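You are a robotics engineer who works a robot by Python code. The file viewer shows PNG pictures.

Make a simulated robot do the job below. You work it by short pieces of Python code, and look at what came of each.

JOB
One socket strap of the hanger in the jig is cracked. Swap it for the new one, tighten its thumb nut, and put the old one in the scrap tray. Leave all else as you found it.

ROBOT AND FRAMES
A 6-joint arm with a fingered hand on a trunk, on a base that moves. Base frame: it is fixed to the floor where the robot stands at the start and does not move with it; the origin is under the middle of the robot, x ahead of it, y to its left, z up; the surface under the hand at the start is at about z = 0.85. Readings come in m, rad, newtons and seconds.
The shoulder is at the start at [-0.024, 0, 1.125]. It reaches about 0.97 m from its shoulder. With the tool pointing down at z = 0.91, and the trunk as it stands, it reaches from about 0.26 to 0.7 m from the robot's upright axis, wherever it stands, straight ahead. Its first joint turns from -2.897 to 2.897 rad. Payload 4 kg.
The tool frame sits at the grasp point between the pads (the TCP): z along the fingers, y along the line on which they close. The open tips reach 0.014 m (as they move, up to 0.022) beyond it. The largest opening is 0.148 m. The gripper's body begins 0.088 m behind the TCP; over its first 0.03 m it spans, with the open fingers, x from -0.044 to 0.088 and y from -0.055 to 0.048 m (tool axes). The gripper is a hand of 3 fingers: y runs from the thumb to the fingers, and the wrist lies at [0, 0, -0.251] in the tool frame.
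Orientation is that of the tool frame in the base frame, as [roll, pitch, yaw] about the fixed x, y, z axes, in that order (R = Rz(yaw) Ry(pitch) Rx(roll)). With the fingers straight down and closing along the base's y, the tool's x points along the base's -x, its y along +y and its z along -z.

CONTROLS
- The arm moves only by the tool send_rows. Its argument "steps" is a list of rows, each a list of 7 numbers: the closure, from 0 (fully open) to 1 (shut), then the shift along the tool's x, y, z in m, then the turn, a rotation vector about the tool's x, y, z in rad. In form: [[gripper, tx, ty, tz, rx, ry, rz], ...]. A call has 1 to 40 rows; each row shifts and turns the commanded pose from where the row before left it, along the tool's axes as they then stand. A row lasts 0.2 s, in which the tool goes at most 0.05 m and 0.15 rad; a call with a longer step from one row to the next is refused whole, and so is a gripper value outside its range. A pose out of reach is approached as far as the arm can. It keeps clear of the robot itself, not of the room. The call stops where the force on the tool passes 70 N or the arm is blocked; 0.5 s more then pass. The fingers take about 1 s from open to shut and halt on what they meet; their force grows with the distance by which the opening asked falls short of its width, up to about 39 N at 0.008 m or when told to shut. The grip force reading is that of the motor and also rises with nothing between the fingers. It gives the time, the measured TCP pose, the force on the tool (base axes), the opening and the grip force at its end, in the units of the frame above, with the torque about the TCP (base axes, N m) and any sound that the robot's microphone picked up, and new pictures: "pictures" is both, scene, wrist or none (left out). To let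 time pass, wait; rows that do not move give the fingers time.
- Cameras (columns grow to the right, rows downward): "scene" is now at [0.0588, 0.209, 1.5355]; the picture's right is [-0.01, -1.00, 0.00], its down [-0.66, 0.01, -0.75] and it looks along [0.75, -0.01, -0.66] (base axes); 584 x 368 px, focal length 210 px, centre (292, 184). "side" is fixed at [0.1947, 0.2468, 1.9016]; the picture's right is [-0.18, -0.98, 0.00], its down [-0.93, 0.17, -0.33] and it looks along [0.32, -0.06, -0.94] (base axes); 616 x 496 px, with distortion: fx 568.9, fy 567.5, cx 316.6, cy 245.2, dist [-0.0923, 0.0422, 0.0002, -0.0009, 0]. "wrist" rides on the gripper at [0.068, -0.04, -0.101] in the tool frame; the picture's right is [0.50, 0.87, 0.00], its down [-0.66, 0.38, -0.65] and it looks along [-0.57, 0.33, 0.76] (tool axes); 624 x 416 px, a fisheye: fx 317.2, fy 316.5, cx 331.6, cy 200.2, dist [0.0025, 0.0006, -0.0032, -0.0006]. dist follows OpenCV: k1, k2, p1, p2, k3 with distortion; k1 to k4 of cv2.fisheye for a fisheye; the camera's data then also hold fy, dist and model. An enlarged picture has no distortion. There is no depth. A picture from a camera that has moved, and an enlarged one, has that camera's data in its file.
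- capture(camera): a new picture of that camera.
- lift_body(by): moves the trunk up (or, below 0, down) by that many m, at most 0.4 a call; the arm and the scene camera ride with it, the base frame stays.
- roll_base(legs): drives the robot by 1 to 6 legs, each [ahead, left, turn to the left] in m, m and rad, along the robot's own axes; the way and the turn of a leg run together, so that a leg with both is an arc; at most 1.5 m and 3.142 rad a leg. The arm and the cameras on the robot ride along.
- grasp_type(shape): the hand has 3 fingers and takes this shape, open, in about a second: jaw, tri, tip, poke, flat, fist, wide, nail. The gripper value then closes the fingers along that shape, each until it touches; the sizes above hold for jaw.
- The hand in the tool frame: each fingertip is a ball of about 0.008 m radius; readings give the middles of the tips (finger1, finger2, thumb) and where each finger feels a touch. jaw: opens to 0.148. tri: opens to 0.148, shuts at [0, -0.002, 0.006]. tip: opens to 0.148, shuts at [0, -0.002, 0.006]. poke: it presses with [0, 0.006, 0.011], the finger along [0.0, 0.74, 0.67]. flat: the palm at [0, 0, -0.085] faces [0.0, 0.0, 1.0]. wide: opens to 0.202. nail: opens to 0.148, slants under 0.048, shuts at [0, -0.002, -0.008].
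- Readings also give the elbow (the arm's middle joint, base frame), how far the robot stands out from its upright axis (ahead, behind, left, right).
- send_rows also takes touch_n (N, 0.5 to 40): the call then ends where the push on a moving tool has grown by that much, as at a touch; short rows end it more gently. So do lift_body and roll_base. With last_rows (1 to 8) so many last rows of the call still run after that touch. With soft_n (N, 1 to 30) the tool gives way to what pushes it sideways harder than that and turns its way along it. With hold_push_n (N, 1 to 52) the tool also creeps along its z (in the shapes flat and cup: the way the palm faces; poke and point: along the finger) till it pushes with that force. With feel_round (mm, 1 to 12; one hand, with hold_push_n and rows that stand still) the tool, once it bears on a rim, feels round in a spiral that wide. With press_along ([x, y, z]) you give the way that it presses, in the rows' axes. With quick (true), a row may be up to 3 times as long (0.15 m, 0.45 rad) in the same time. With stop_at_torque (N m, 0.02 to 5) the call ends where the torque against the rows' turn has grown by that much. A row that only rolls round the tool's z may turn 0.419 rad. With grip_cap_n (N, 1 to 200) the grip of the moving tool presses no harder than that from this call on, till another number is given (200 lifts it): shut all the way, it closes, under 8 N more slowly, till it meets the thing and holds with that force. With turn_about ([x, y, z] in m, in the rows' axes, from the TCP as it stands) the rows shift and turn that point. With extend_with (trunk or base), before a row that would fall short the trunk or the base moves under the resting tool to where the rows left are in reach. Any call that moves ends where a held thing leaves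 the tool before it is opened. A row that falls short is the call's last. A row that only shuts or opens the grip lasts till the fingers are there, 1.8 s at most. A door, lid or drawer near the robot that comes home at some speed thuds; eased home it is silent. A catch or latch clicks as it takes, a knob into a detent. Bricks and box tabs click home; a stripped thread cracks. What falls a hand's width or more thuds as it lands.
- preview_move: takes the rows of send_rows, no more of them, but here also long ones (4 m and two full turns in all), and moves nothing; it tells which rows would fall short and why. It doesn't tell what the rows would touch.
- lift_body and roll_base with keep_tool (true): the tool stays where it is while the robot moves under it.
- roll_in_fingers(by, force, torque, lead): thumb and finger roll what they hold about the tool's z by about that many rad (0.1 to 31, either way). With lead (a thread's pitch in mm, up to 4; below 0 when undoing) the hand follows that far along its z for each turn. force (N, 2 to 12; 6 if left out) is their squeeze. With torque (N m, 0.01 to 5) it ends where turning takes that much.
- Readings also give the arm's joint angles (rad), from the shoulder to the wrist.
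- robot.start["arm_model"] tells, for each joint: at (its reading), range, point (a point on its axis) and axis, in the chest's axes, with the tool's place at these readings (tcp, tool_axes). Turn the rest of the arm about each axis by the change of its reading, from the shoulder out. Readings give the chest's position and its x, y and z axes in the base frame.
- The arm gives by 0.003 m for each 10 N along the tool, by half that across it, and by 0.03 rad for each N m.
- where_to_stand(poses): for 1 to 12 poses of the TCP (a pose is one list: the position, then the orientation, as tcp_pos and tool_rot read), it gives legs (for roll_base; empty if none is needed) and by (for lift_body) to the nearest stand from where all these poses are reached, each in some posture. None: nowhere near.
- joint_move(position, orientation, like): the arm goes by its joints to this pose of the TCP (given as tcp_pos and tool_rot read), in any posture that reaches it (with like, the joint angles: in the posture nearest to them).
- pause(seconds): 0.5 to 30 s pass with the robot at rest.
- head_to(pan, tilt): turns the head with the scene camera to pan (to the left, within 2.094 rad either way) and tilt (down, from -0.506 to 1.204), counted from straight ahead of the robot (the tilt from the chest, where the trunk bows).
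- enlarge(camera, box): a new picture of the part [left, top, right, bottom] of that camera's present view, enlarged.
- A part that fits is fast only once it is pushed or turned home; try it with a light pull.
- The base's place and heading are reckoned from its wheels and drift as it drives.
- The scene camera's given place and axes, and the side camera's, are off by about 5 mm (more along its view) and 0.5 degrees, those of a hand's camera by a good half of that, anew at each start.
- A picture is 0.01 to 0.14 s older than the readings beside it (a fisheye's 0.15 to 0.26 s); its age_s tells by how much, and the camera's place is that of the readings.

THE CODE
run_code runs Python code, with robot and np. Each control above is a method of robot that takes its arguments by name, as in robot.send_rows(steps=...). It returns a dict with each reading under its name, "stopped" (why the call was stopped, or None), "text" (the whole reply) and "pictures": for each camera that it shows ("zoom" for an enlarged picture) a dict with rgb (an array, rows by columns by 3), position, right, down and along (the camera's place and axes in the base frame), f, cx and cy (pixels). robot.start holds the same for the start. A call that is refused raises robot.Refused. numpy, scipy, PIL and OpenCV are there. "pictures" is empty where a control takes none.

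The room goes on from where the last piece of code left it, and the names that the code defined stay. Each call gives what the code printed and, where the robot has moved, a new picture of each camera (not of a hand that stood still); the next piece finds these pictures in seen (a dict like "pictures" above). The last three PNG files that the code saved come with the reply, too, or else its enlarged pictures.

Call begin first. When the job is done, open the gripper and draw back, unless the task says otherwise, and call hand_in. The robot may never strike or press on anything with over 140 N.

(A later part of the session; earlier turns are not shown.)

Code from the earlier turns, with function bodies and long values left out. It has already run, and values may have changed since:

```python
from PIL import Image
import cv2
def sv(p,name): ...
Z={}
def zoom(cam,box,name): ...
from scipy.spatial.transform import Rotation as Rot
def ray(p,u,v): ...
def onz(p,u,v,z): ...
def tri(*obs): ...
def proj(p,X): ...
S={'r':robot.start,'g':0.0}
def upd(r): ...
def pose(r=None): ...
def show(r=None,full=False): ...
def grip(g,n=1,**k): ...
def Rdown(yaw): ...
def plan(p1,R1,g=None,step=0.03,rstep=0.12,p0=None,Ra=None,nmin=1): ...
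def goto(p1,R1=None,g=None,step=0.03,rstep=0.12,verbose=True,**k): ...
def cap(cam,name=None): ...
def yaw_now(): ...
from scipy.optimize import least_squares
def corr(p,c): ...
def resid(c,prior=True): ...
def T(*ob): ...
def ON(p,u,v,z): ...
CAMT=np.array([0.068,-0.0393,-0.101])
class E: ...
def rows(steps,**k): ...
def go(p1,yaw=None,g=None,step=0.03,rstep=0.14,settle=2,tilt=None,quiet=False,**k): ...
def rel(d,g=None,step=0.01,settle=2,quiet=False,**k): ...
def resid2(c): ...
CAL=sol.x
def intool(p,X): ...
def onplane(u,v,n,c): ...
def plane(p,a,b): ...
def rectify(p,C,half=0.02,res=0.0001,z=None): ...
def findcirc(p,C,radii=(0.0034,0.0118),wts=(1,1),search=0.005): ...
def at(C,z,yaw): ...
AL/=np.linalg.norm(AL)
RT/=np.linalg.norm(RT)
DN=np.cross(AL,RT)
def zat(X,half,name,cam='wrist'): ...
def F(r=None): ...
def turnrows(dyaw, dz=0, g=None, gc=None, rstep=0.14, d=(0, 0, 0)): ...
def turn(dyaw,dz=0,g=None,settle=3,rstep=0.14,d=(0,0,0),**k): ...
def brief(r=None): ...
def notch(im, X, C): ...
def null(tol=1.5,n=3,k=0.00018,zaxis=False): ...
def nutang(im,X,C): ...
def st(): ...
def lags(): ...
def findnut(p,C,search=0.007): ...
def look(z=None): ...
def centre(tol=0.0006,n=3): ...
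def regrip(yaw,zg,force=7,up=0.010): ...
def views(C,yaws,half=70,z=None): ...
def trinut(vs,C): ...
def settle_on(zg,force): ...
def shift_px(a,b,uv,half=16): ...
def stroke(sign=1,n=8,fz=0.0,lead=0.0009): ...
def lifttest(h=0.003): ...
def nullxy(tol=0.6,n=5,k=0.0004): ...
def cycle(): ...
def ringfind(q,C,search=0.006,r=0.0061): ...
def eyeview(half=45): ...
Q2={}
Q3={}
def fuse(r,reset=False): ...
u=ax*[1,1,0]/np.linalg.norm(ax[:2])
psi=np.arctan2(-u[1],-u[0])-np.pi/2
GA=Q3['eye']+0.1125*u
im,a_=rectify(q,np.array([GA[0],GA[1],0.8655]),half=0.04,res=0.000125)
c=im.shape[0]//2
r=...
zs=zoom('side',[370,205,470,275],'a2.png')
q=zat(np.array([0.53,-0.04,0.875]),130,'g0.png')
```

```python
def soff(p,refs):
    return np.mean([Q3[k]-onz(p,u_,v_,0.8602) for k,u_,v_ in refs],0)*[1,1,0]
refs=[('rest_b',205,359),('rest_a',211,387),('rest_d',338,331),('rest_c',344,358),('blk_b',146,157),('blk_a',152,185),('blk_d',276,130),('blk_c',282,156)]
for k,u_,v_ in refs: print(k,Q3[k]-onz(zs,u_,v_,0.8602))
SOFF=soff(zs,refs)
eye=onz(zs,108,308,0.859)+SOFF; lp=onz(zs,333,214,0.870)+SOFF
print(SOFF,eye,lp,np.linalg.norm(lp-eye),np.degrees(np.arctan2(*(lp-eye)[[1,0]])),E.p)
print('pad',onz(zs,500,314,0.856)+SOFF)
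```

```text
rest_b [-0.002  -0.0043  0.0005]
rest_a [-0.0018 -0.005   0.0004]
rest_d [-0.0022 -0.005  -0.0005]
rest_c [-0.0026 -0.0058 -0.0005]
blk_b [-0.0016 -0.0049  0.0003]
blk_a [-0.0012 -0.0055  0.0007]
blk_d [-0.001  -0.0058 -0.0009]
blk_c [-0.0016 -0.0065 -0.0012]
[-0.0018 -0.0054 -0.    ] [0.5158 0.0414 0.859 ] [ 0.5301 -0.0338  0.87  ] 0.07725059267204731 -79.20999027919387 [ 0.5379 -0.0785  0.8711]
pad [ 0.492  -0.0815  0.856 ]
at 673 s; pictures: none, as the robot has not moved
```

```python
def moveto(p1,R1,step=0.004,rstep=0.02,settle=3,**k):
    st_=plan(p1,R1,None,step,rstep,p0=E.p,Ra=E.R); st_+=[[st_[-1][0],0,0,0,0,0,0]]*settle
    for i in range(0,len(st_),40):
        r=rows(st_[i:i+40],**k)
        if r['stopped']: print(r['stopped']); break
    return r
def about(p,R,c,rv):
    M=Rot.from_rotvec(rv).as_matrix(); return c+M@(p-c),M@R
ua=(lp-eye)*[1,1,0]; ua/=np.linalg.norm(ua); END=eye-0.014*ua; END[2]=0.855
axis=np.cross(ua,[0,0,1.])
p1,R1=about(E.p,E.R,END,axis*np.radians(8)); print(p1)
moveto(p1,R1); st(); print(S['r'].get('touch'))
# yaw about the strap's end and shift that end to x=0.4877
p2,R2=about(p1,R1,END,np.array([0,0,np.radians(-9.4)])); sh=np.array([0.4877-END[0],-0.005,0]); p2=p2+sh; END2=END+sh
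moveto(p2,R2,step=0.003); st(); print(S['r'].get('touch'))
zs=zoom('side',[375,215,475,285],'a2.png'); zc=zoom('scene',[328,217,388,257],'b2.png')
```

```text
[ 0.5373 -0.075   0.8899]
yaw -0.03 z 0.8899 Ft [0.  0.1 0.3] Mz -0.03 gap 0.0195 gf 5.3 lag [-0.9  0.8  0.1] rad [23.7 22.8 10.4] 
[[0.0166, 0.0092, -0.0078], [-0.0157, 0.0121, -0.0015], [0.0001, -0.004, -0.0079]]
yaw -0.20 z 0.8901 Ft [0.4 0.  0.6] Mz -0.03 gap 0.0195 gf 4.7 lag [-0.9  0.8  0.1] rad [23.7 22.8 10.4] 
[[0.0166, 0.0095, -0.0083], [-0.0149, 0.012, -0.0016], [0.0013, -0.0039, -0.0085]]
a2.png {'position': array([0.1947, 0.2468, 1.9016]), 'right': array([-0.1823, -0.9832,  0.    ]), 'down': array([-0.9287,  0.1722, -0.3284]), 'along': array([ 0.3229, -0.0599, -0.9445]), 'f': 3462.4, 'cx': -356.1, 'cy': 220.6, 'age_s': 0.09} (500, 616, 3)
b2.png {'position': array([0.0571, 0.2092, 1.5355]), 'right': array([-0.0129, -0.9999,  0.    ]), 'down': array([-0.6647,  0.0086, -0.7471]), 'along': array([ 0.747 , -0.0096, -0.6647]), 'f': 1935.8, 'cx': -315.2, 'cy': -303.6, 'age_s': 0.03} (368, 584, 3)
at 679 s; pictures: scene, wrist, side, a2.png, b2.png
```

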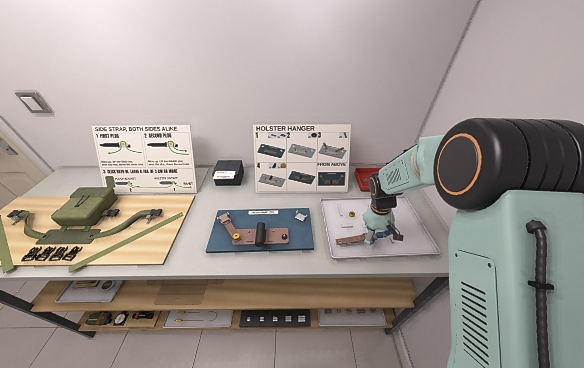

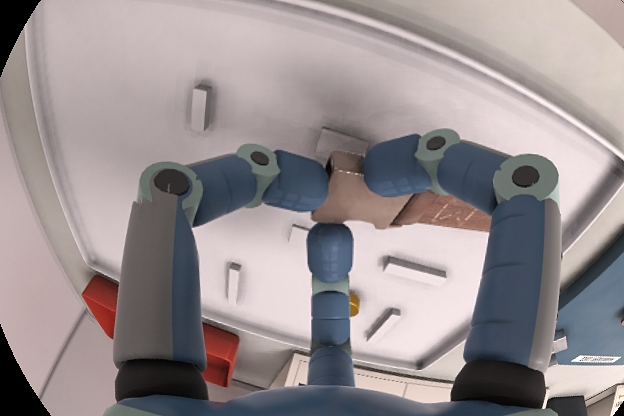

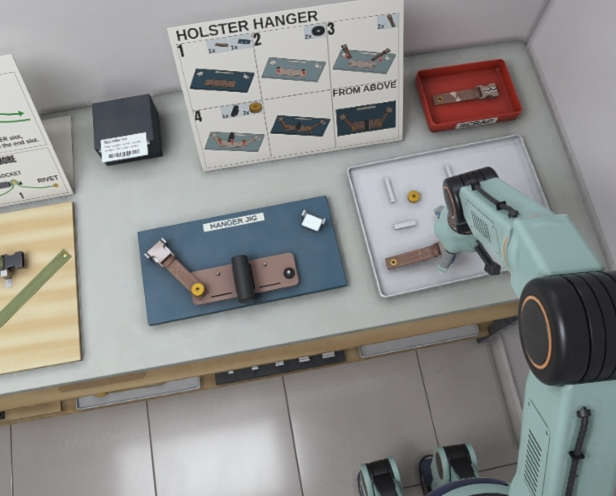

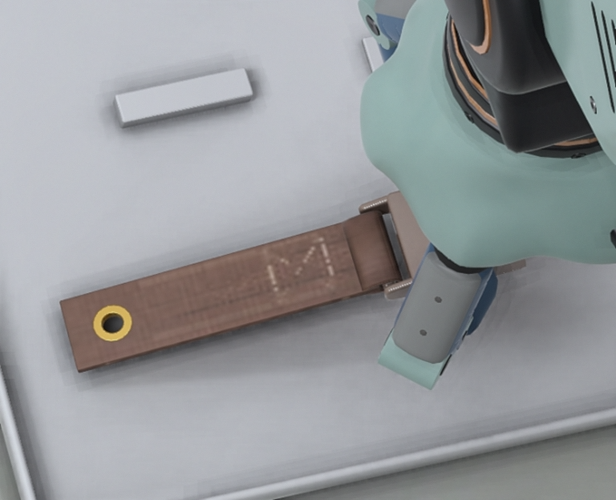

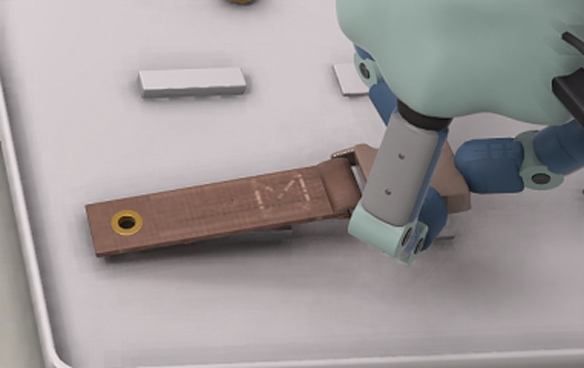

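```python
eye=onz(zs,112.5,323,0.861)+SOFF; lp=onz(zs,353,258,0.881)+SOFF; print(eye,lp,np.linalg.norm(lp-eye),np.degrees(np.arctan2(*(lp-eye)[[1,0]])),E.p)
ua=(lp-eye)*[1,1,0]; ua/=np.linalg.norm(ua); axis=np.cross(ua,[0,0,1.])
p3,R3=about(E.p,E.R,END2,-axis*np.radians(8))
p3=p3+np.array([0.4885-eye[0],-0.002,0])*[0.7,1,0]
moveto(p3,R3,step=0.003); st()
r=rel([0,0,0.8595-E.p[2]],step=0.001,settle=0,touch_n=2.5); print(r.get('touch'))
zs=zoom('side',[375,215,475,285],'a2.png'); zc=zoom('scene',[328,217,388,257],'b2.png')
```

```text
[0.4882 0.0366 0.861 ] [ 0.4896 -0.0378  0.881 ] 0.07702314704095516 -88.96366599068152 [ 0.4902 -0.0823  0.8901]
yaw -0.20 z 0.8715 Ft [-0.2  0.1  0.2] Mz 0.02 gap 0.0195 gf 4.9 lag [-0.9  0.8  0.1] rad [23.7 22.8 10.4] 
t 684.4 stop stopped in row 12: the force on the tool changed by as much as was asked; the commanded pose now lies on the row's line, as far along as the tool got pos [0.4903, -0.0875, 0.8615] rot [3.138, 0.007, 2.945] F [0.3, -0.1, 0.6] M [0.0, -0.06, 0.01] gap 0.0192 gf 6.0
   est [ 0.4905 -0.0876  0.8619]
[[0.0164, 0.0081, -0.007], [-0.0136, 0.0111, -0.0036], [0.0013, -0.0058, -0.0071]]
a2.png {'position': array([0.1947, 0.2468, 1.9016]), 'right': array([-0.1823, -0.9832,  0.    ]), 'down': array([-0.9287,  0.1722, -0.3284]), 'along': array([ 0.3229, -0.0599, -0.9445]), 'f': 3462.4, 'cx': -356.1, 'cy': 220.6, 'age_s': 0.083} (500, 616, 3)
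b2.png {'position': array([0.057 , 0.2093, 1.5355]), 'right': array([-0.0129, -0.9999,  0.    ]), 'down': array([-0.6646,  0.0086, -0.7471]), 'along': array([ 0.747 , -0.0097, -0.6647]), 'f': 1935.8, 'cx': -315.2, 'cy': -303.6, 'age_s': 0.023} (368, 584, 3)
at 684 s; pictures: scene, wrist, side, a2.png, b2.png
```

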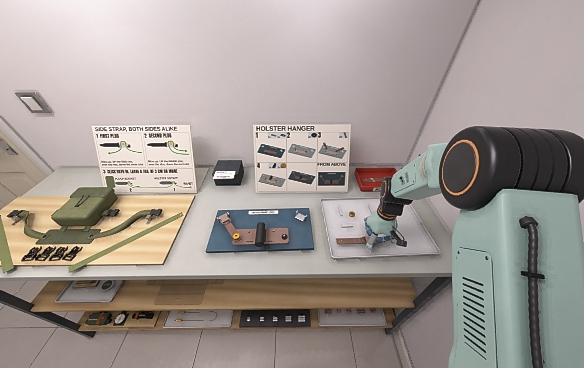

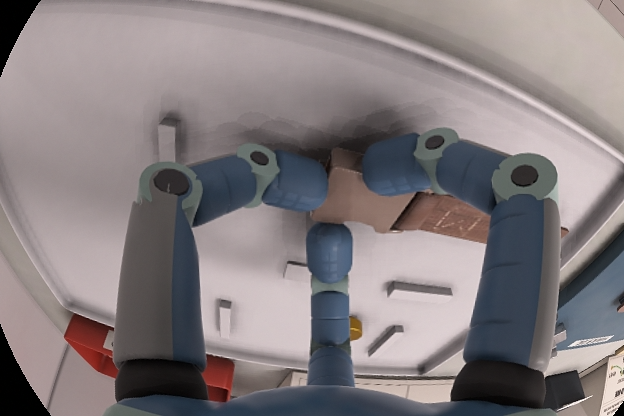

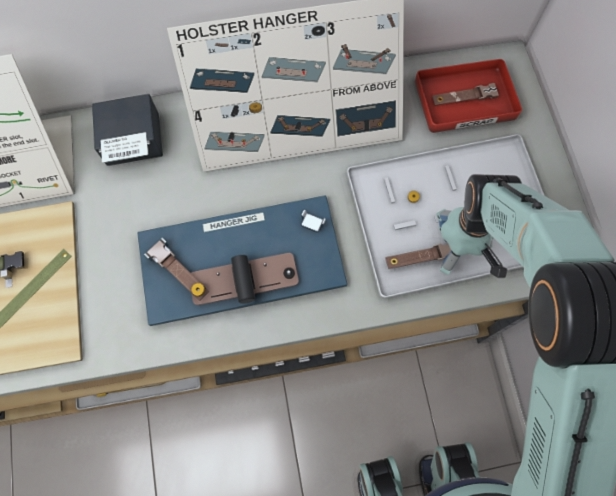

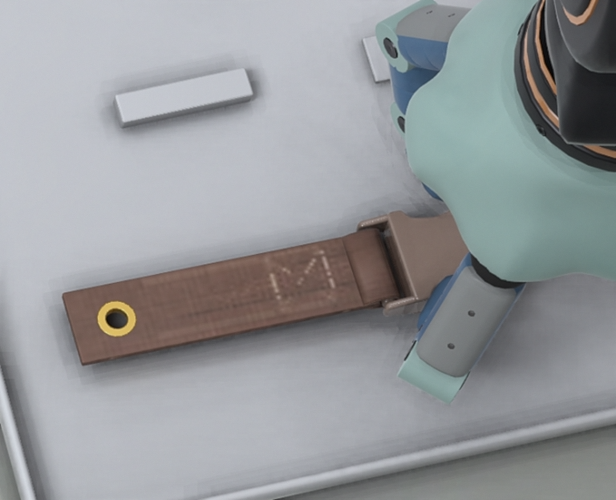

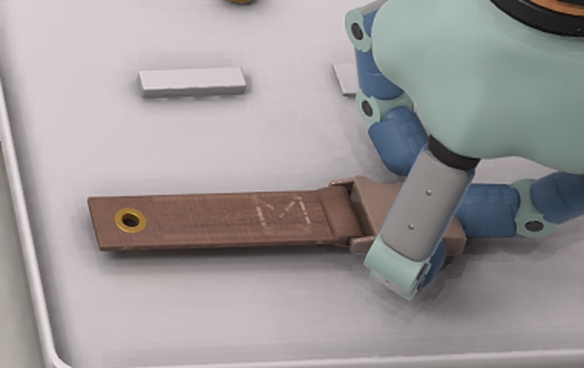

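```python
grip(0.68,3); st(); print(S['r'].get('touch'))
rel([0,0,0.02],step=0.003,quiet=True); rel([0,0,0.03],step=0.01,quiet=True); S['yaw']=yaw_now()
TH2=np.radians(-88.3)
go([0.501,-0.016,0.91],TH2,quiet=True)
go([0.501,-0.016,0.882],TH2,step=0.008)
q=zat(np.array([0.49,-0.02,0.863]),170,'g0.png')
C=np.array([0.488,0.034,0.8635]); qe=zat(C,45,None); X,im=ringfind(qe,C,search=0.008); print(X,intool(qe,X)); Image.fromarray(im).save('r1.png')
im,a_=rectify(q,np.array([0.49,-0.02,0.8635]),half=0.08,res=0.0002); Image.fromarray(im).save('r2.png')
```

```text
yaw -0.20 z 0.8619 Ft [ 0.1  0.2 -0.2] Mz 0.01 gap 0.0488 gf 0.1 lag [ 0.2  0.1 -0.2] rad [32.  32.2 32. ] 
None
t 693.0 stop None pos [0.5013, -0.0154, 0.8838] rot [-3.137, 0.0, 1.599] F [-0.1, -0.6, 0.1] M [-0.01, 0.02, -0.02] gap 0.0488 gf 0.2
   est [ 0.5012 -0.0158  0.8825]
[0.4869 0.036  0.8635] [ 0.0521 -0.0127  0.019 ]
at 693 s; pictures: scene, wrist, side, g0.png, r1.png, r2.png
```

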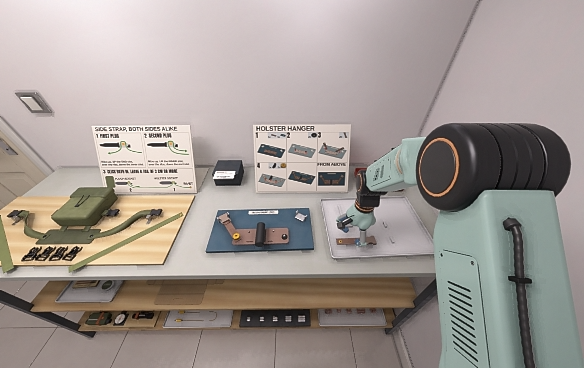

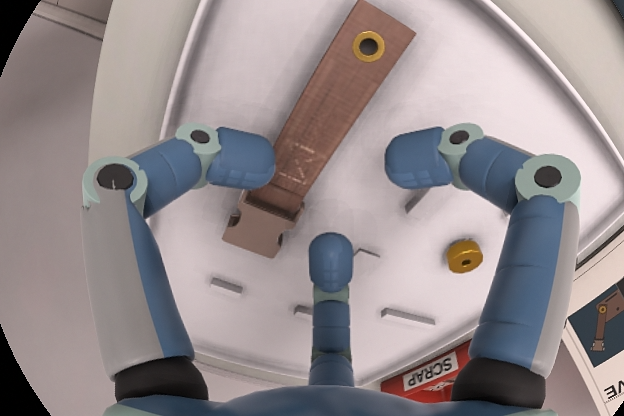

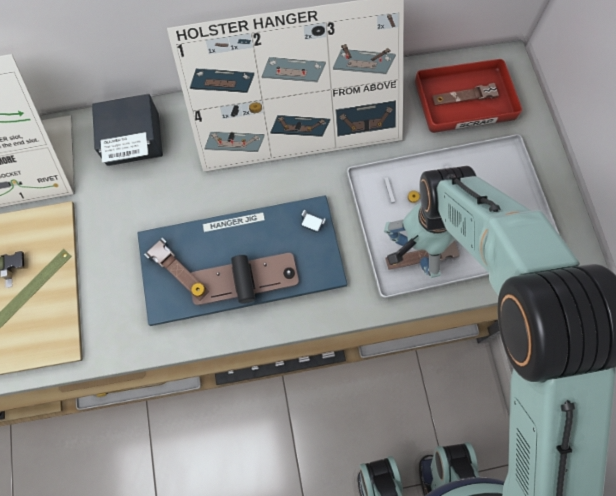

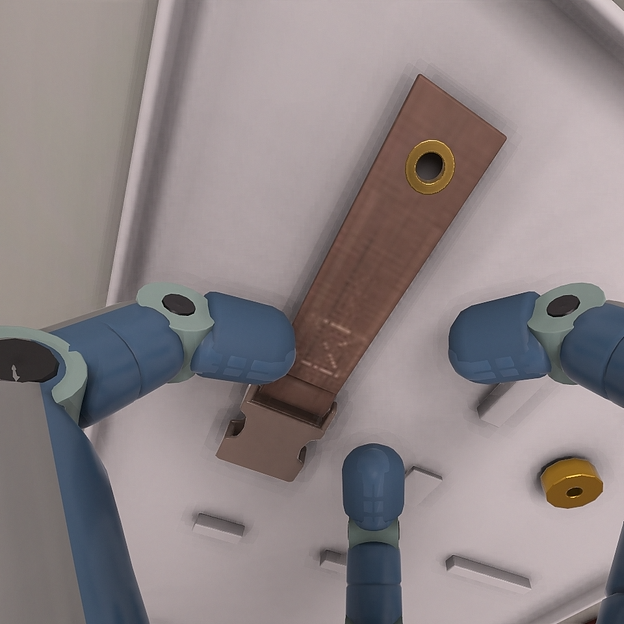

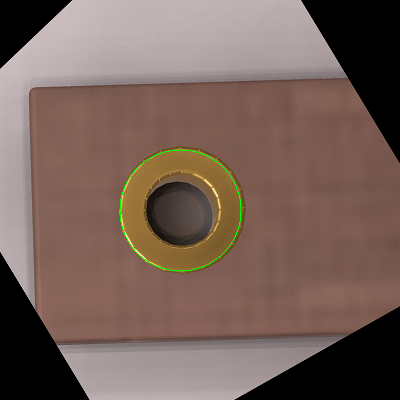

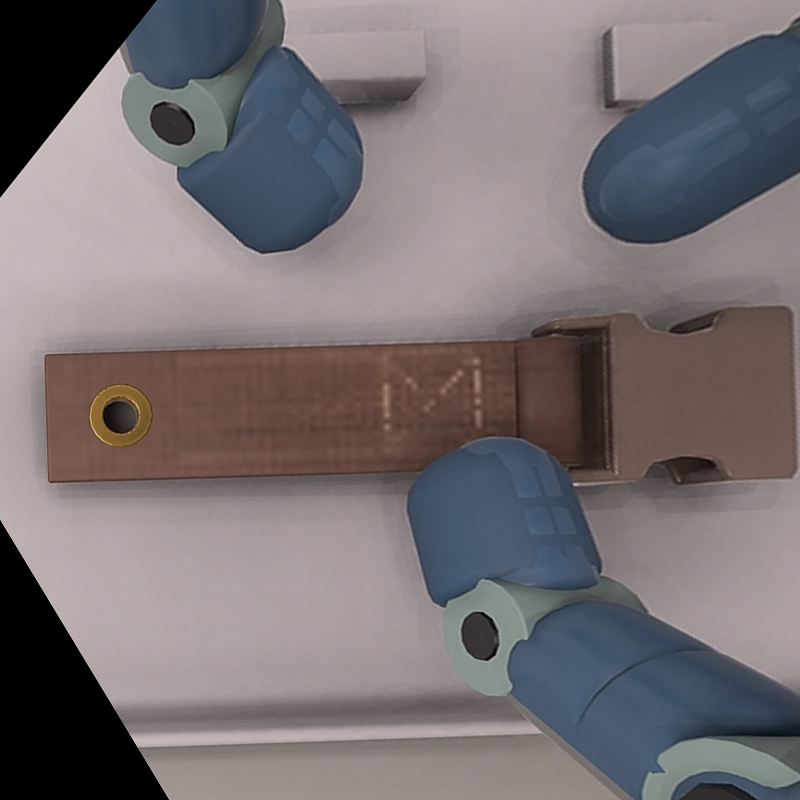

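```python
for uv in [(200,135),(115,177),(178,130),(84,175)]:
    print('thumb',onplane(*uv,np.array([1,0,0.]),0.011))
w=dict(cap('wrist')); w.update(position=E.p+E.R@CAMT,right=E.R@RT,down=E.R@DN,along=E.R@AL,tcp=(E.p.copy(),E.R.copy()))
print('rim',ON(w,183,60,0.865),ON(w,172,100,0.865))
e_=np.array([0.0521,-0.0127,0])-np.array([0.046,-0.0095,0]); d=E.R@e_; d[2]=0
rel(d,step=0.003,quiet=True)
rel([0,0,0.868-E.p[2]],step=0.003,quiet=True)
qe=zat(C,45,None); X,im=ringfind(qe,C,search=0.008); print(X,intool(qe,X))
r=rel([0,0,0.8565-E.p[2]],step=0.001,settle=0,touch_n=2.5); print(r.get('touch'))
qe=zat(C,45,None); X,im=ringfind(qe,C,search=0.008); print(X,intool(qe,X))
zc=zoom('scene',[328,217,388,257],'b2.png')
```

```text
thumb [ 0.011  -0.0527 -0.0214]
thumb [ 0.011  -0.0656 -0.0504]
thumb [ 0.011  -0.0594 -0.0235]
thumb [ 0.011  -0.0726 -0.054 ]
rim [ 0.4238 -0.0034  0.865 ] [ 0.4247 -0.0231  0.865 ]
[0.4879 0.0357 0.8635] [ 0.0458 -0.0086  0.0045]
t 698.4 stop None pos [0.4981, -0.0102, 0.8547] rot [-3.137, 0.0, 1.599] F [-0.4, -0.1, 0.4] M [-0.01, 0.01, -0.02] gap 0.0488 gf 0.0
   est [ 0.4979 -0.0098  0.8561]
None
[0.488  0.0355 0.8635] [ 0.0455 -0.0085 -0.0074]
b2.png {'position': array([0.0571, 0.2092, 1.5355]), 'right': array([-0.0129, -0.9999,  0.    ]), 'down': array([-0.6647,  0.0086, -0.7471]), 'along': array([ 0.747 , -0.0096, -0.6647]), 'f': 1935.8, 'cx': -315.2, 'cy': -303.6, 'age_s': 0.047} (368, 584, 3)
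at 698 s; pictures: scene, wrist, side, b2.png
```

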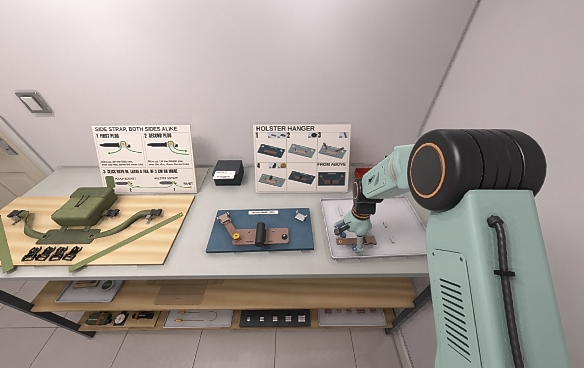

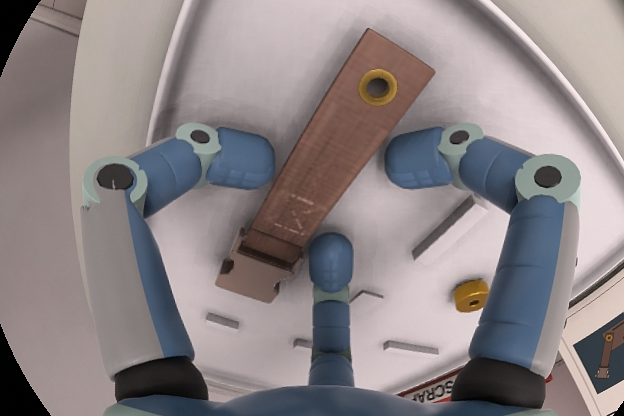

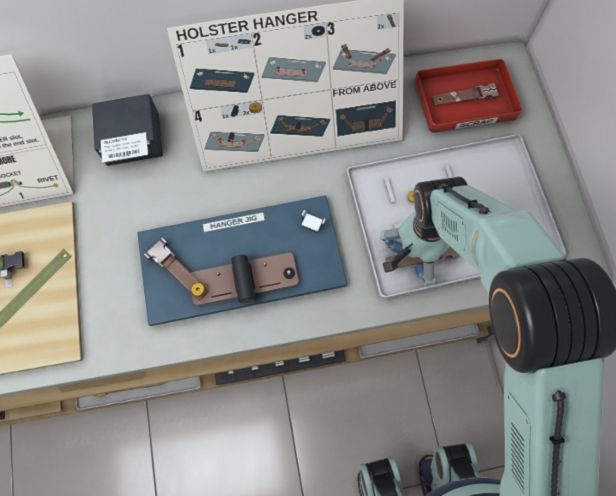

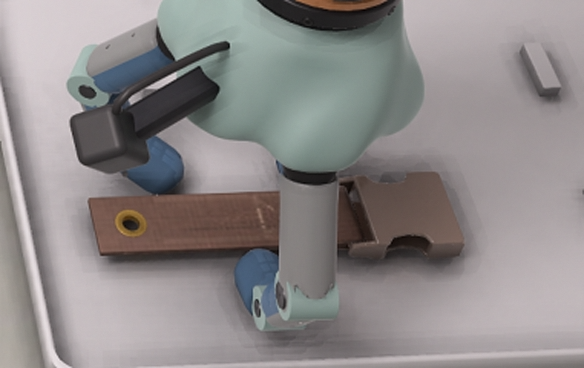

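```python
grip(1.0,1,grip_cap_n=6); r=grip(1.0,8); st(); print(r['fingertips'],r.get('touch'))
EY=np.array([0.0455,-0.0135,-0.0074])
def eyeview(half=45,search=0.008):
    C=E.p+E.R@EY; q=zat(C,half,None); X,im=ringfind(q,C,search=search); S['eye']=intool(q,X); print('   eye in tool',S['eye'],'world',X); return q,im
q,im=eyeview()
q=zat(E.p+E.R@np.array([0,-0.012,0]),150,'g1.png')
zc=zoom('scene',[328,217,388,257],'b2.png')
```

```text
yaw -1.54 z 0.8561 Ft [ 0.   0.  -0.2] Mz 0.0 gap 0.0278 gf 6.1 lag [ 2.3 -1.3  0.4] rad [18.3 18.7 26.4] 
[[0.0147, 0.0112, -0.0082], [-0.0155, 0.0105, -0.009], [0.0004, -0.0264, -0.0085]] [[0.0149, 0.0052, -0.0091], [-0.0165, 0.0051, -0.0092], [0.0005, -0.0202, -0.0083]]
   eye in tool [ 0.045  -0.0066 -0.0074] world [0.49   0.0349 0.8635]
b2.png {'position': array([0.0571, 0.2092, 1.5355]), 'right': array([-0.0129, -0.9999,  0.    ]), 'down': array([-0.6647,  0.0086, -0.7471]), 'along': array([ 0.747 , -0.0096, -0.6647]), 'f': 1935.8, 'cx': -315.2, 'cy': -303.6, 'age_s': 0.022} (368, 584, 3)
at 702 s; pictures: scene, wrist, side, g1.png, b2.png
```

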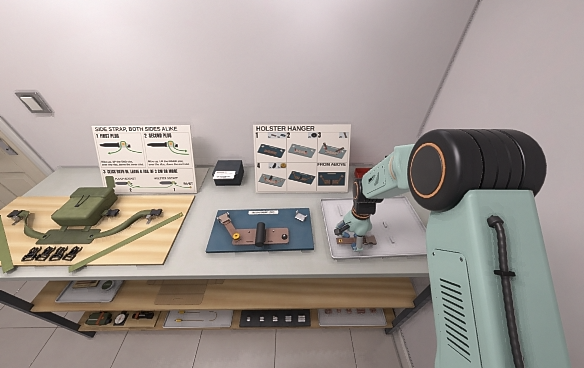

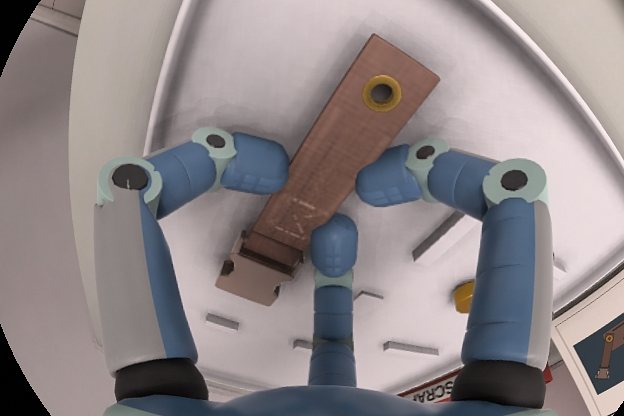

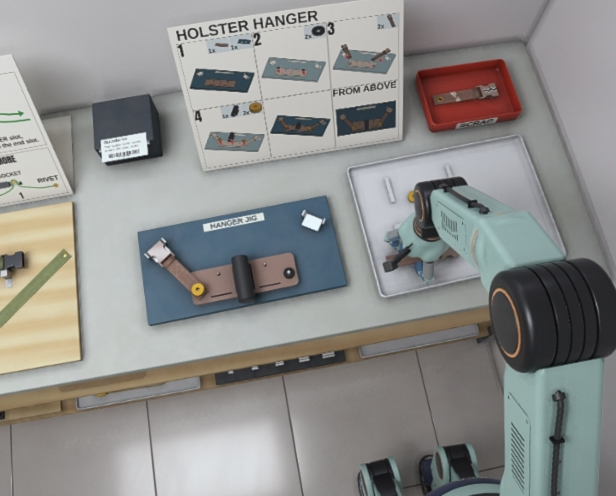

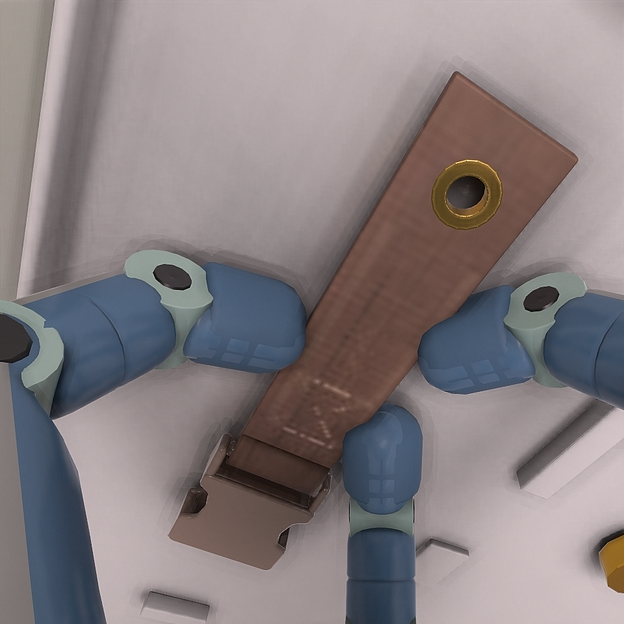

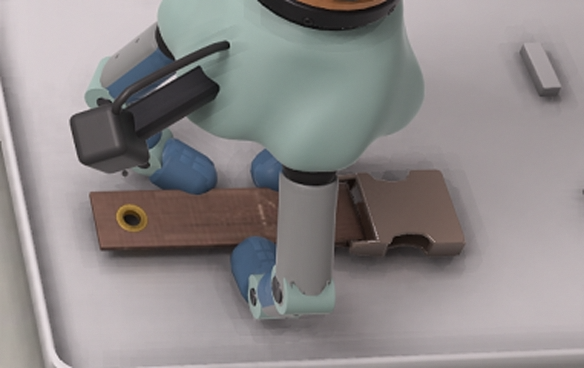

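```python
EY=np.array([0.044,-0.0075,-0.0100])
rel([0,0,0.008],step=0.002,settle=4,quiet=True); st(); print(S['r'].get('touch')); q,im1=eyeview()
rel([0,0,0.03],step=0.004,settle=4,quiet=True); st(); print(S['r'].get('touch')); q,im2=eyeview()
q=zat(E.p+E.R@np.array([-0.01,-0.012,0]),160,'g1.png')
Image.fromarray(np.hstack([im1,im2])).save('r1.png')
zc=zoom('scene',[328,205,398,252],'b2.png')
```

```text
yaw -1.54 z 0.8641 Ft [-0.6  0.3 -0.1] Mz -0.02 gap 0.0278 gf 5.8 lag [ 2.3 -1.3  0.4] rad [18.3 18.7 26.4] 
[[0.0142, 0.0049, -0.0093], [-0.0155, 0.0048, -0.0091], [-0.0004, -0.0197, -0.0079]]
   eye in tool [ 0.045  -0.0073 -0.01  ] world [0.4893 0.035  0.8741]
yaw -1.54 z 0.8938 Ft [ 0.1 -0.1 -0.2] Mz 0.0 gap 0.0278 gf 6.1 lag [ 2.3 -1.3  0.4] rad [18.3 18.7 26.4] 
[[0.0155, 0.0052, -0.0095], [-0.0165, 0.0047, -0.0086], [-0.0003, -0.0206, -0.0083]]
   eye in tool [ 0.045  -0.0073 -0.01  ] world [0.4891 0.035  0.9039]
b2.png {'position': array([0.0571, 0.2093, 1.5355]), 'right': array([-0.0129, -0.9999,  0.    ]), 'down': array([-0.6647,  0.0086, -0.7471]), 'along': array([ 0.747 , -0.0097, -0.6647]), 'f': 1647.4, 'cx': -263.9, 'cy': -164.4, 'age_s': 0.034} (368, 584, 3)
at 706 s; pictures: scene, wrist, side, g1.png, r1.png, b2.png
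```

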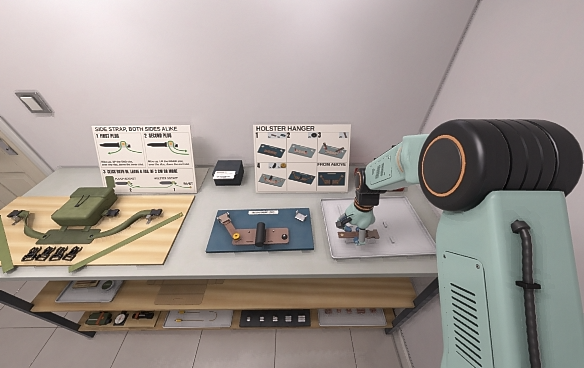

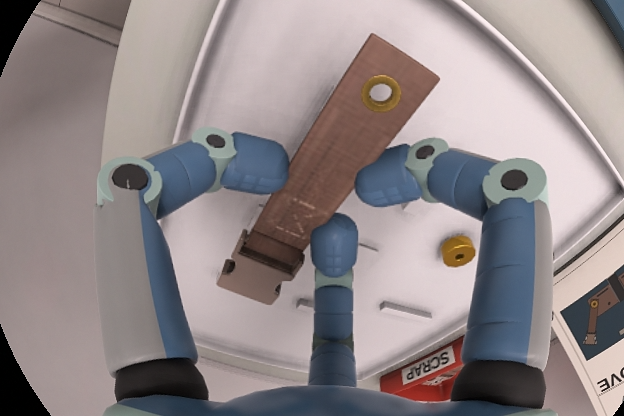

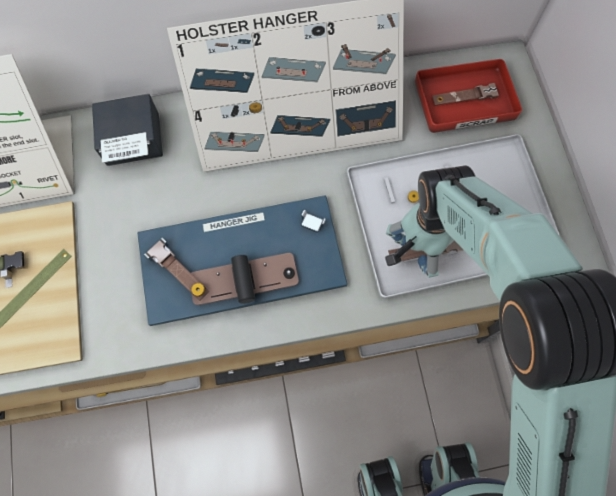

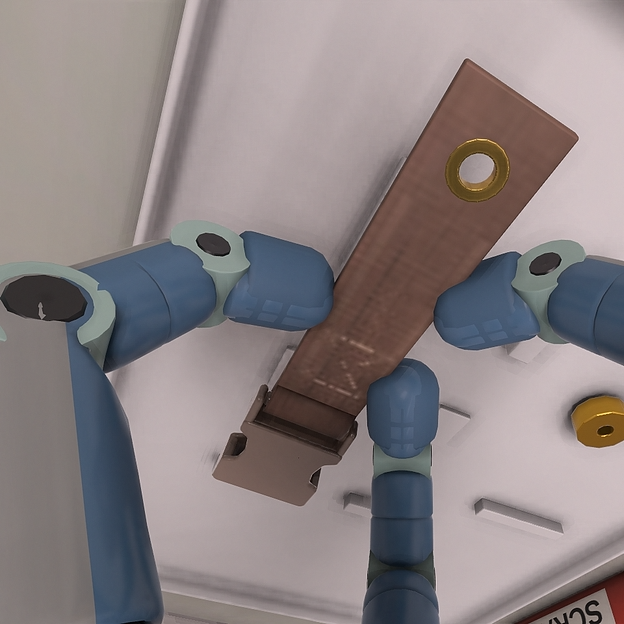

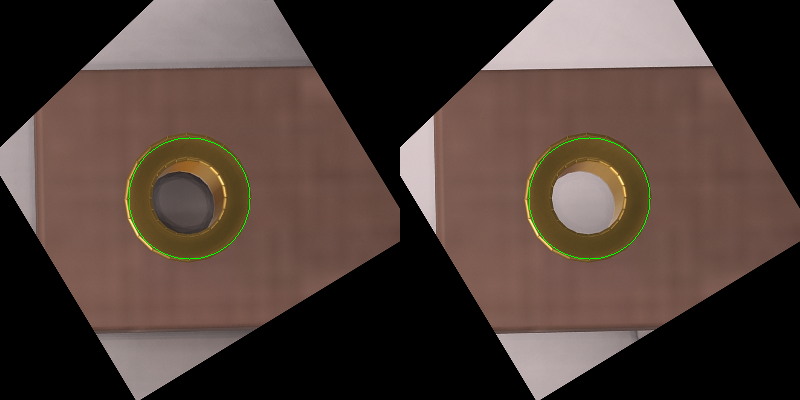

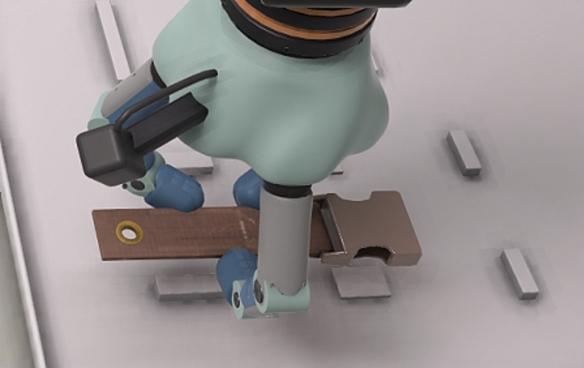

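```python
g0,g1=Z['g0.png'],Z['g1.png']
def crop(p,pts,name,h=25,k=5):
    im=cv2.copyMakeBorder(p['rgb'],h,h,h,h,cv2.BORDER_CONSTANT); out=[]
    for u_,v_ in pts:
        c=cv2.resize(im[int(v_):int(v_)+2*h,int(u_):int(u_)+2*h],None,fx=k,fy=k,interpolation=cv2.INTER_CUBIC)
        cv2.drawMarker(c,(int((h+u_-int(u_)+0.5)*k),int((h+v_-int(v_)+0.5)*k)),(0,255,0),markerSize=12); out.append(c)
    return np.hstack(out)
p0=[(418,74),(506,137),(430,166.5),(217,456),(293,482)]; p1_=[(467,59),(578,137),(477.5,170),(213,476),(302,506)]
Image.fromarray(np.vstack([crop(g0,p0,''),crop(g1,p1_,'')])).save('r1.png')
zs_=[0.863,0.863,0.8637,0.8672,0.8672]
M=np.array([ON(g0,*uv,z) for uv,z in zip(p0,zs_)]); e0=M[2].copy(); ax_=(M[3]+M[4])/2-e0; ax_[2]=0; ax_/=np.linalg.norm(ax_)
Rs=np.stack([ax_,np.cross([0,0,1],ax_),[0,0,1]],1); MODEL=(M-e0)@Rs; print(MODEL*1e3)
def pnp(p,pts,x0):
    cp=corr(p,CAL); t,R=p['tcp']
    def f(x):
        Xw=(R@(x[:3,None]+RS0@Rot.from_rotvec(x[3:]).as_matrix()@MODEL.T)).T+t
        return np.concatenate([proj(cp,X)-uv for X,uv in zip(Xw,pts)])
    s=least_squares(f,x0,x_scale=[1e-3]*3+[1e-2]*3); return s.x,s.fun
RS0=np.array([[-1,0,0],[0,1,0],[0,0,-1.]])
x,fun=pnp(g1,p1_,np.r_[0.045,-0.007,-0.011,0,0,0]); print(x[:3],np.degrees(x[3:]),fun.round(1))
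```

```text
[[-14.3277 -12.8022  -0.7   ]
 [-14.3634  12.6917  -0.7   ]
 [  0.       0.       0.    ]
 [129.5708 -16.5554   3.5   ]
 [130.0274  16.5554   3.5   ]]
[ 0.0457 -0.0073 -0.01  ] [ 2.6139  0.7251 -0.1941] [-0.8  0.6  0.3 -0.   0.7 -0.6 -0.7 -0.2  0.5  0.1]
at 706 s; pictures: r1.png
```

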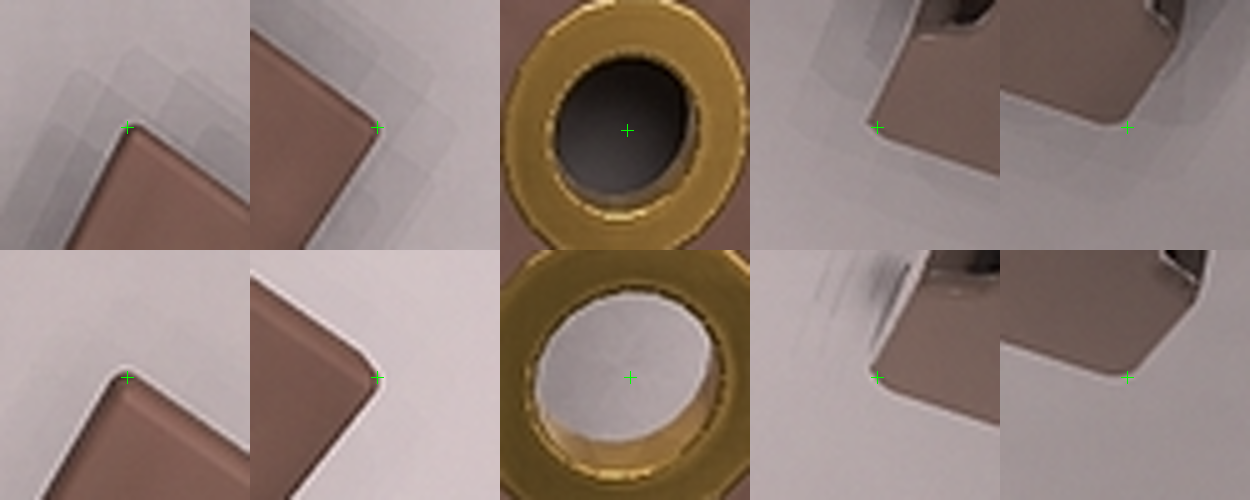

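```python
EY=np.array([0.0457,-0.0073,-0.0100]); RSG=RS0@Rot.from_rotvec(x[3:]).as_matrix()   # strap axes in the tool frame
STUD=np.array([0.497,0.2387,0.8894]); TH=np.radians(-33.5)
def toolpose(eye,th):
    R=Rot.from_euler('z',th).as_matrix()@RSG.T
    return np.array(eye)-R@EY,R
rel([0,0,0.035],step=0.006,quiet=True)
p,R=toolpose([STUD[0],STUD[1],0.945],TH); moveto(p,R,step=0.012,rstep=0.05); S['yaw']=yaw_now(); st(); print(S['r'].get('touch'))
p,R=toolpose([STUD[0],STUD[1],0.93],TH); moveto(p,R,step=0.005); q,im=eyeview()
h1=zat(np.array([0.54,0.21,0.9]),165,'h1.png'); print(proj(corr(h1,CAL),STUD))
zc=zoom('scene',[270,200,320,250],'b2.png')
```

```text
yaw -0.59 z 0.9348 Ft [-0.2  0.2  0.2] Mz 0.02 gap 0.0278 gf 6.1 lag [ 0.7 -1.3  0.4] rad [18.3 18.7 26.4] 
[[0.0151, 0.0044, -0.0082], [-0.0154, 0.0047, -0.0089], [0.0009, -0.0205, -0.0078]]
   eye in tool [ 0.0449 -0.0071 -0.01  ] world [0.4976 0.2383 0.9304]
[418.3092 181.7318]
b2.png {'position': array([0.0571, 0.2093, 1.5355]), 'right': array([-0.0129, -0.9999,  0.    ]), 'down': array([-0.6647,  0.0086, -0.7471]), 'along': array([ 0.747 , -0.0097, -0.6647]), 'f': 1548.6, 'cx': 269.9, 'cy': -117.8, 'age_s': 0.021} (368, 584, 3)
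at 714 s; pictures: scene, wrist, side, h1.png, b2.png
```

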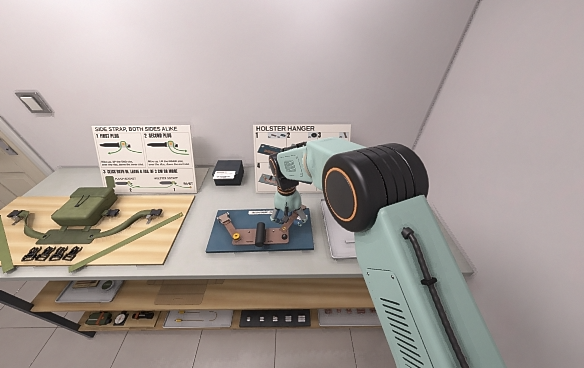

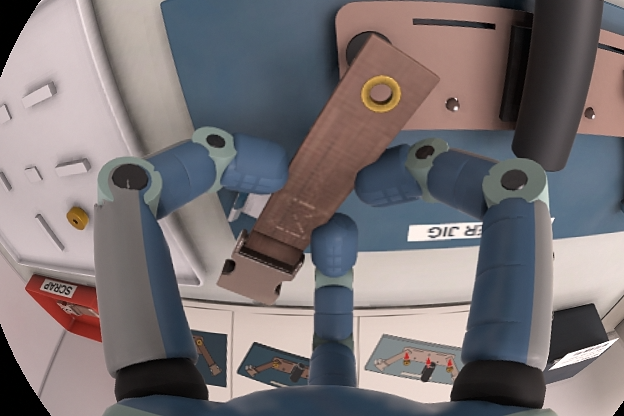

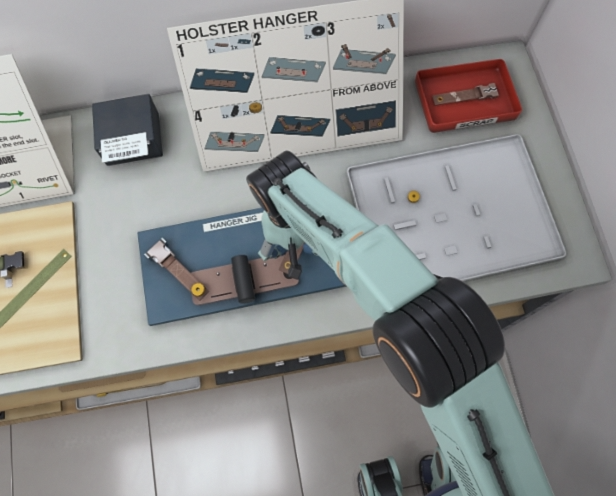

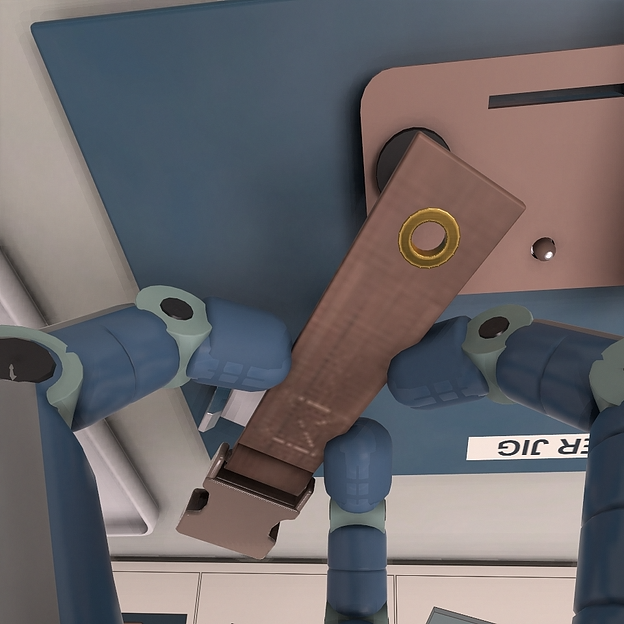

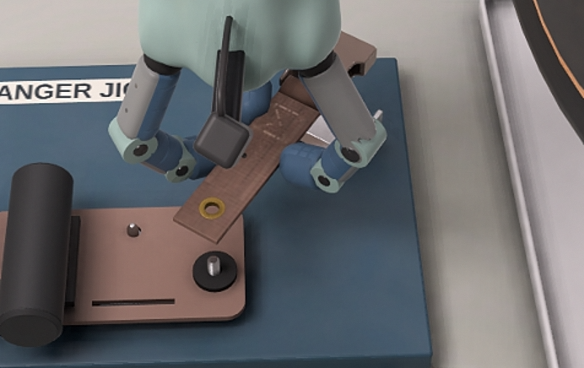

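```python
print('pin',ON(h1,549,255,0.8831),Q2['pin'],'post',ON(h1,199,429,0.8888),Q2['pRf'])
EY=np.array([0.0452,-0.0072,-0.0100])
p,R=toolpose([STUD[0],STUD[1],0.903],TH); moveto(p,R,step=0.005); st()
p,R=toolpose([STUD[0],STUD[1],0.896],TH); r=moveto(p,R,step=0.001,touch_n=2); st(); q,im=eyeview()
Image.fromarray(cv2.resize(im,None,fx=1.5,fy=1.5)).save('r1.png')
h2=zat(np.array([0.54,0.21,0.89]),165,'h2.png')
zc=zoom('scene',[270,205,320,250],'b2.png')
```

```text
pin [0.5224 0.2804 0.8831] [0.5226 0.2805 0.8831] post [0.5897 0.1495 0.8888] [0.5901 0.1493 0.8888]
yaw -0.58 z 0.8929 Ft [ 0.  -0.  -0.2] Mz 0.0 gap 0.0278 gf 6.2 lag [ 0.7 -1.9  0.4] rad [18.3 18.3 26.4] 
yaw -0.58 z 0.8862 Ft [0.2 0.2 0.3] Mz 0.02 gap 0.0278 gf 6.1 lag [ 0.7 -1.9  0.4] rad [18.3 18.3 26.4] 
   eye in tool [ 0.045  -0.0071 -0.01  ] world [0.4972 0.2385 0.896 ]
b2.png {'position': array([0.057 , 0.2092, 1.5355]), 'right': array([-0.0129, -0.9999,  0.    ]), 'down': array([-0.6647,  0.0086, -0.7471]), 'along': array([ 0.747 , -0.0096, -0.6647]), 'f': 1720.7, 'cx': 267.5, 'cy': -171.7, 'age_s': 0.032} (368, 584, 3)
at 718 s; pictures: scene, wrist, side, r1.png, h2.png, b2.png
```

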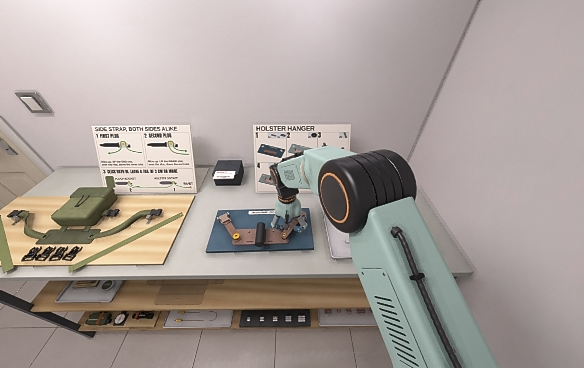

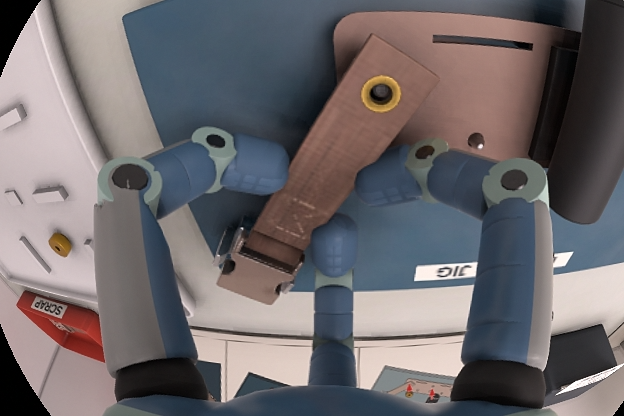

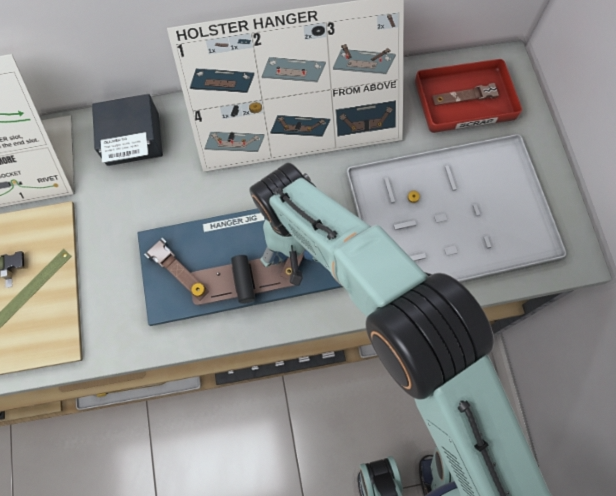

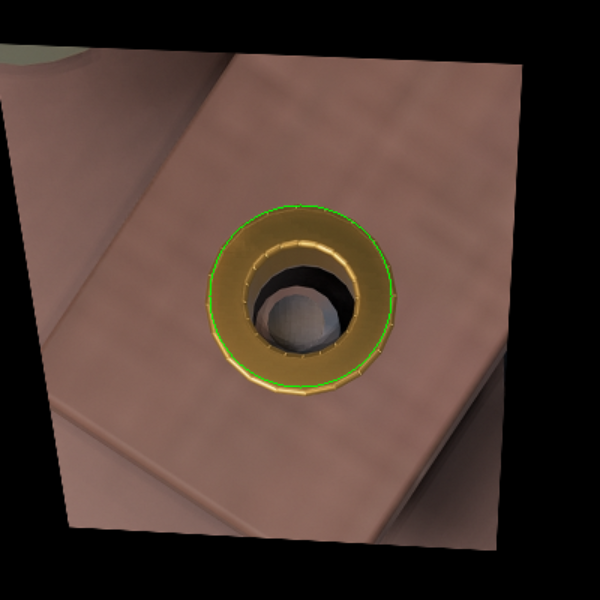

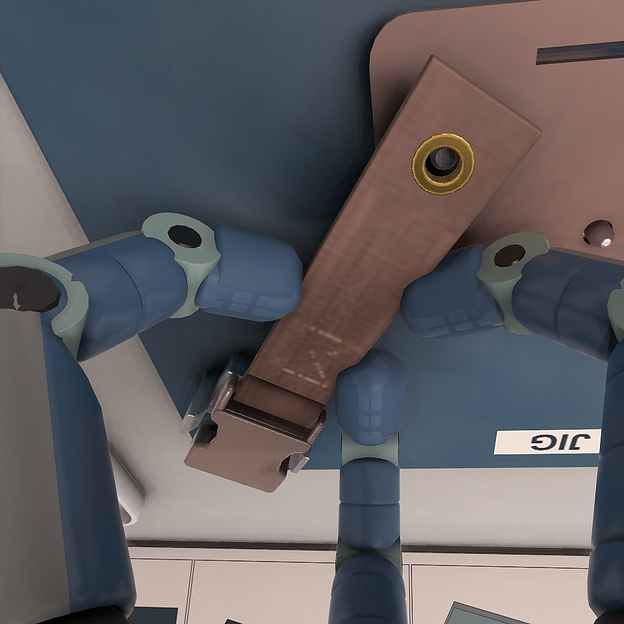

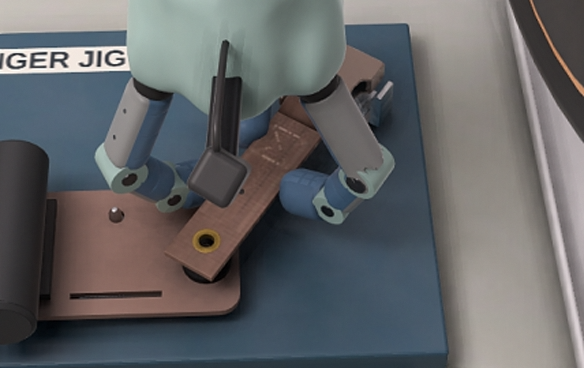

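```python
ez=(E.p+E.R@EY)[2]
fa,fb=ON(h2,185,462,ez+0.0035),ON(h2,274,494,ez+0.0035); pr,pl=ON(h2,181,431,0.889),ON(h2,298,474,0.889)
U=np.array([np.cos(TH),np.sin(TH),0]); N=np.array([-np.sin(TH),np.cos(TH),0])
for k,X in [('farA',fa),('farB',fb),('postR',pr),('postL',pl),('Q pR',Q2['pRf']),('Q pL',Q2['pLf'])]: print(k,X,'s %.1f n %.1f'%((X-STUD)@U*1e3,(X-STUD)@N*1e3))
rel([0.0007,0.0002,0],quiet=True)
ims=[]
for i in range(3):
    r=rel([0,0,-0.002],step=0.0005,settle=0,touch_n=2,quiet=True); upd(robot.pause(seconds=0.8)); st(); q,im=eyeview(); ims.append(im)
    if r['stopped'] or F()[2]>0.8 or np.linalg.norm(S['eye'][:2]-[0.045,-0.0071])>0.0005: print('contact',r['stopped']); break
Image.fromarray(np.hstack(ims)).save('r1.png')
h2=zat(np.array([0.54,0.21,0.89]),165,'h2.png')
```

```text
farA [0.5949 0.1542 0.8995] s 128.3 n -16.4
farB [0.615  0.1815 0.8995] s 130.0 n 17.4
postR [0.5914 0.1501 0.889 ] s 127.6 n -21.7
postL [0.6183 0.1882 0.889 ] s 129.0 n 24.9
Q pR [0.5901 0.1493 0.8888] s 127.0 n -23.2
Q pL [0.6154 0.1881 0.8904] s 126.7 n 23.2
yaw -0.58 z 0.8843 Ft [0.2 0.2 0.1] Mz 0.03 gap 0.0278 gf 5.6 lag [ 0.7 -1.9  0.4] rad [18.3 18.3 26.4] 
   eye in tool [ 0.045  -0.0071 -0.01  ] world [0.4975 0.2386 0.8941]
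yaw -0.58 z 0.8822 Ft [ 0.  -0.1  0.2] Mz 0.0 gap 0.0278 gf 6.2 lag [ 0.7 -1.9  0.4] rad [18.3 18.3 26.4] 
   eye in tool [ 0.045  -0.0071 -0.01  ] world [0.4975 0.2386 0.8919]
yaw -0.58 z 0.8801 Ft [ 0.2 -0.1  0.2] Mz 0.01 gap 0.0278 gf 6.5 lag [ 0.7 -1.9  0.4] rad [18.3 18.3 26.4] 
   eye in tool [ 0.045  -0.0071 -0.01  ] world [0.4975 0.2386 0.8899]
at 725 s; pictures: scene, wrist, side, r1.png, h2.png
```

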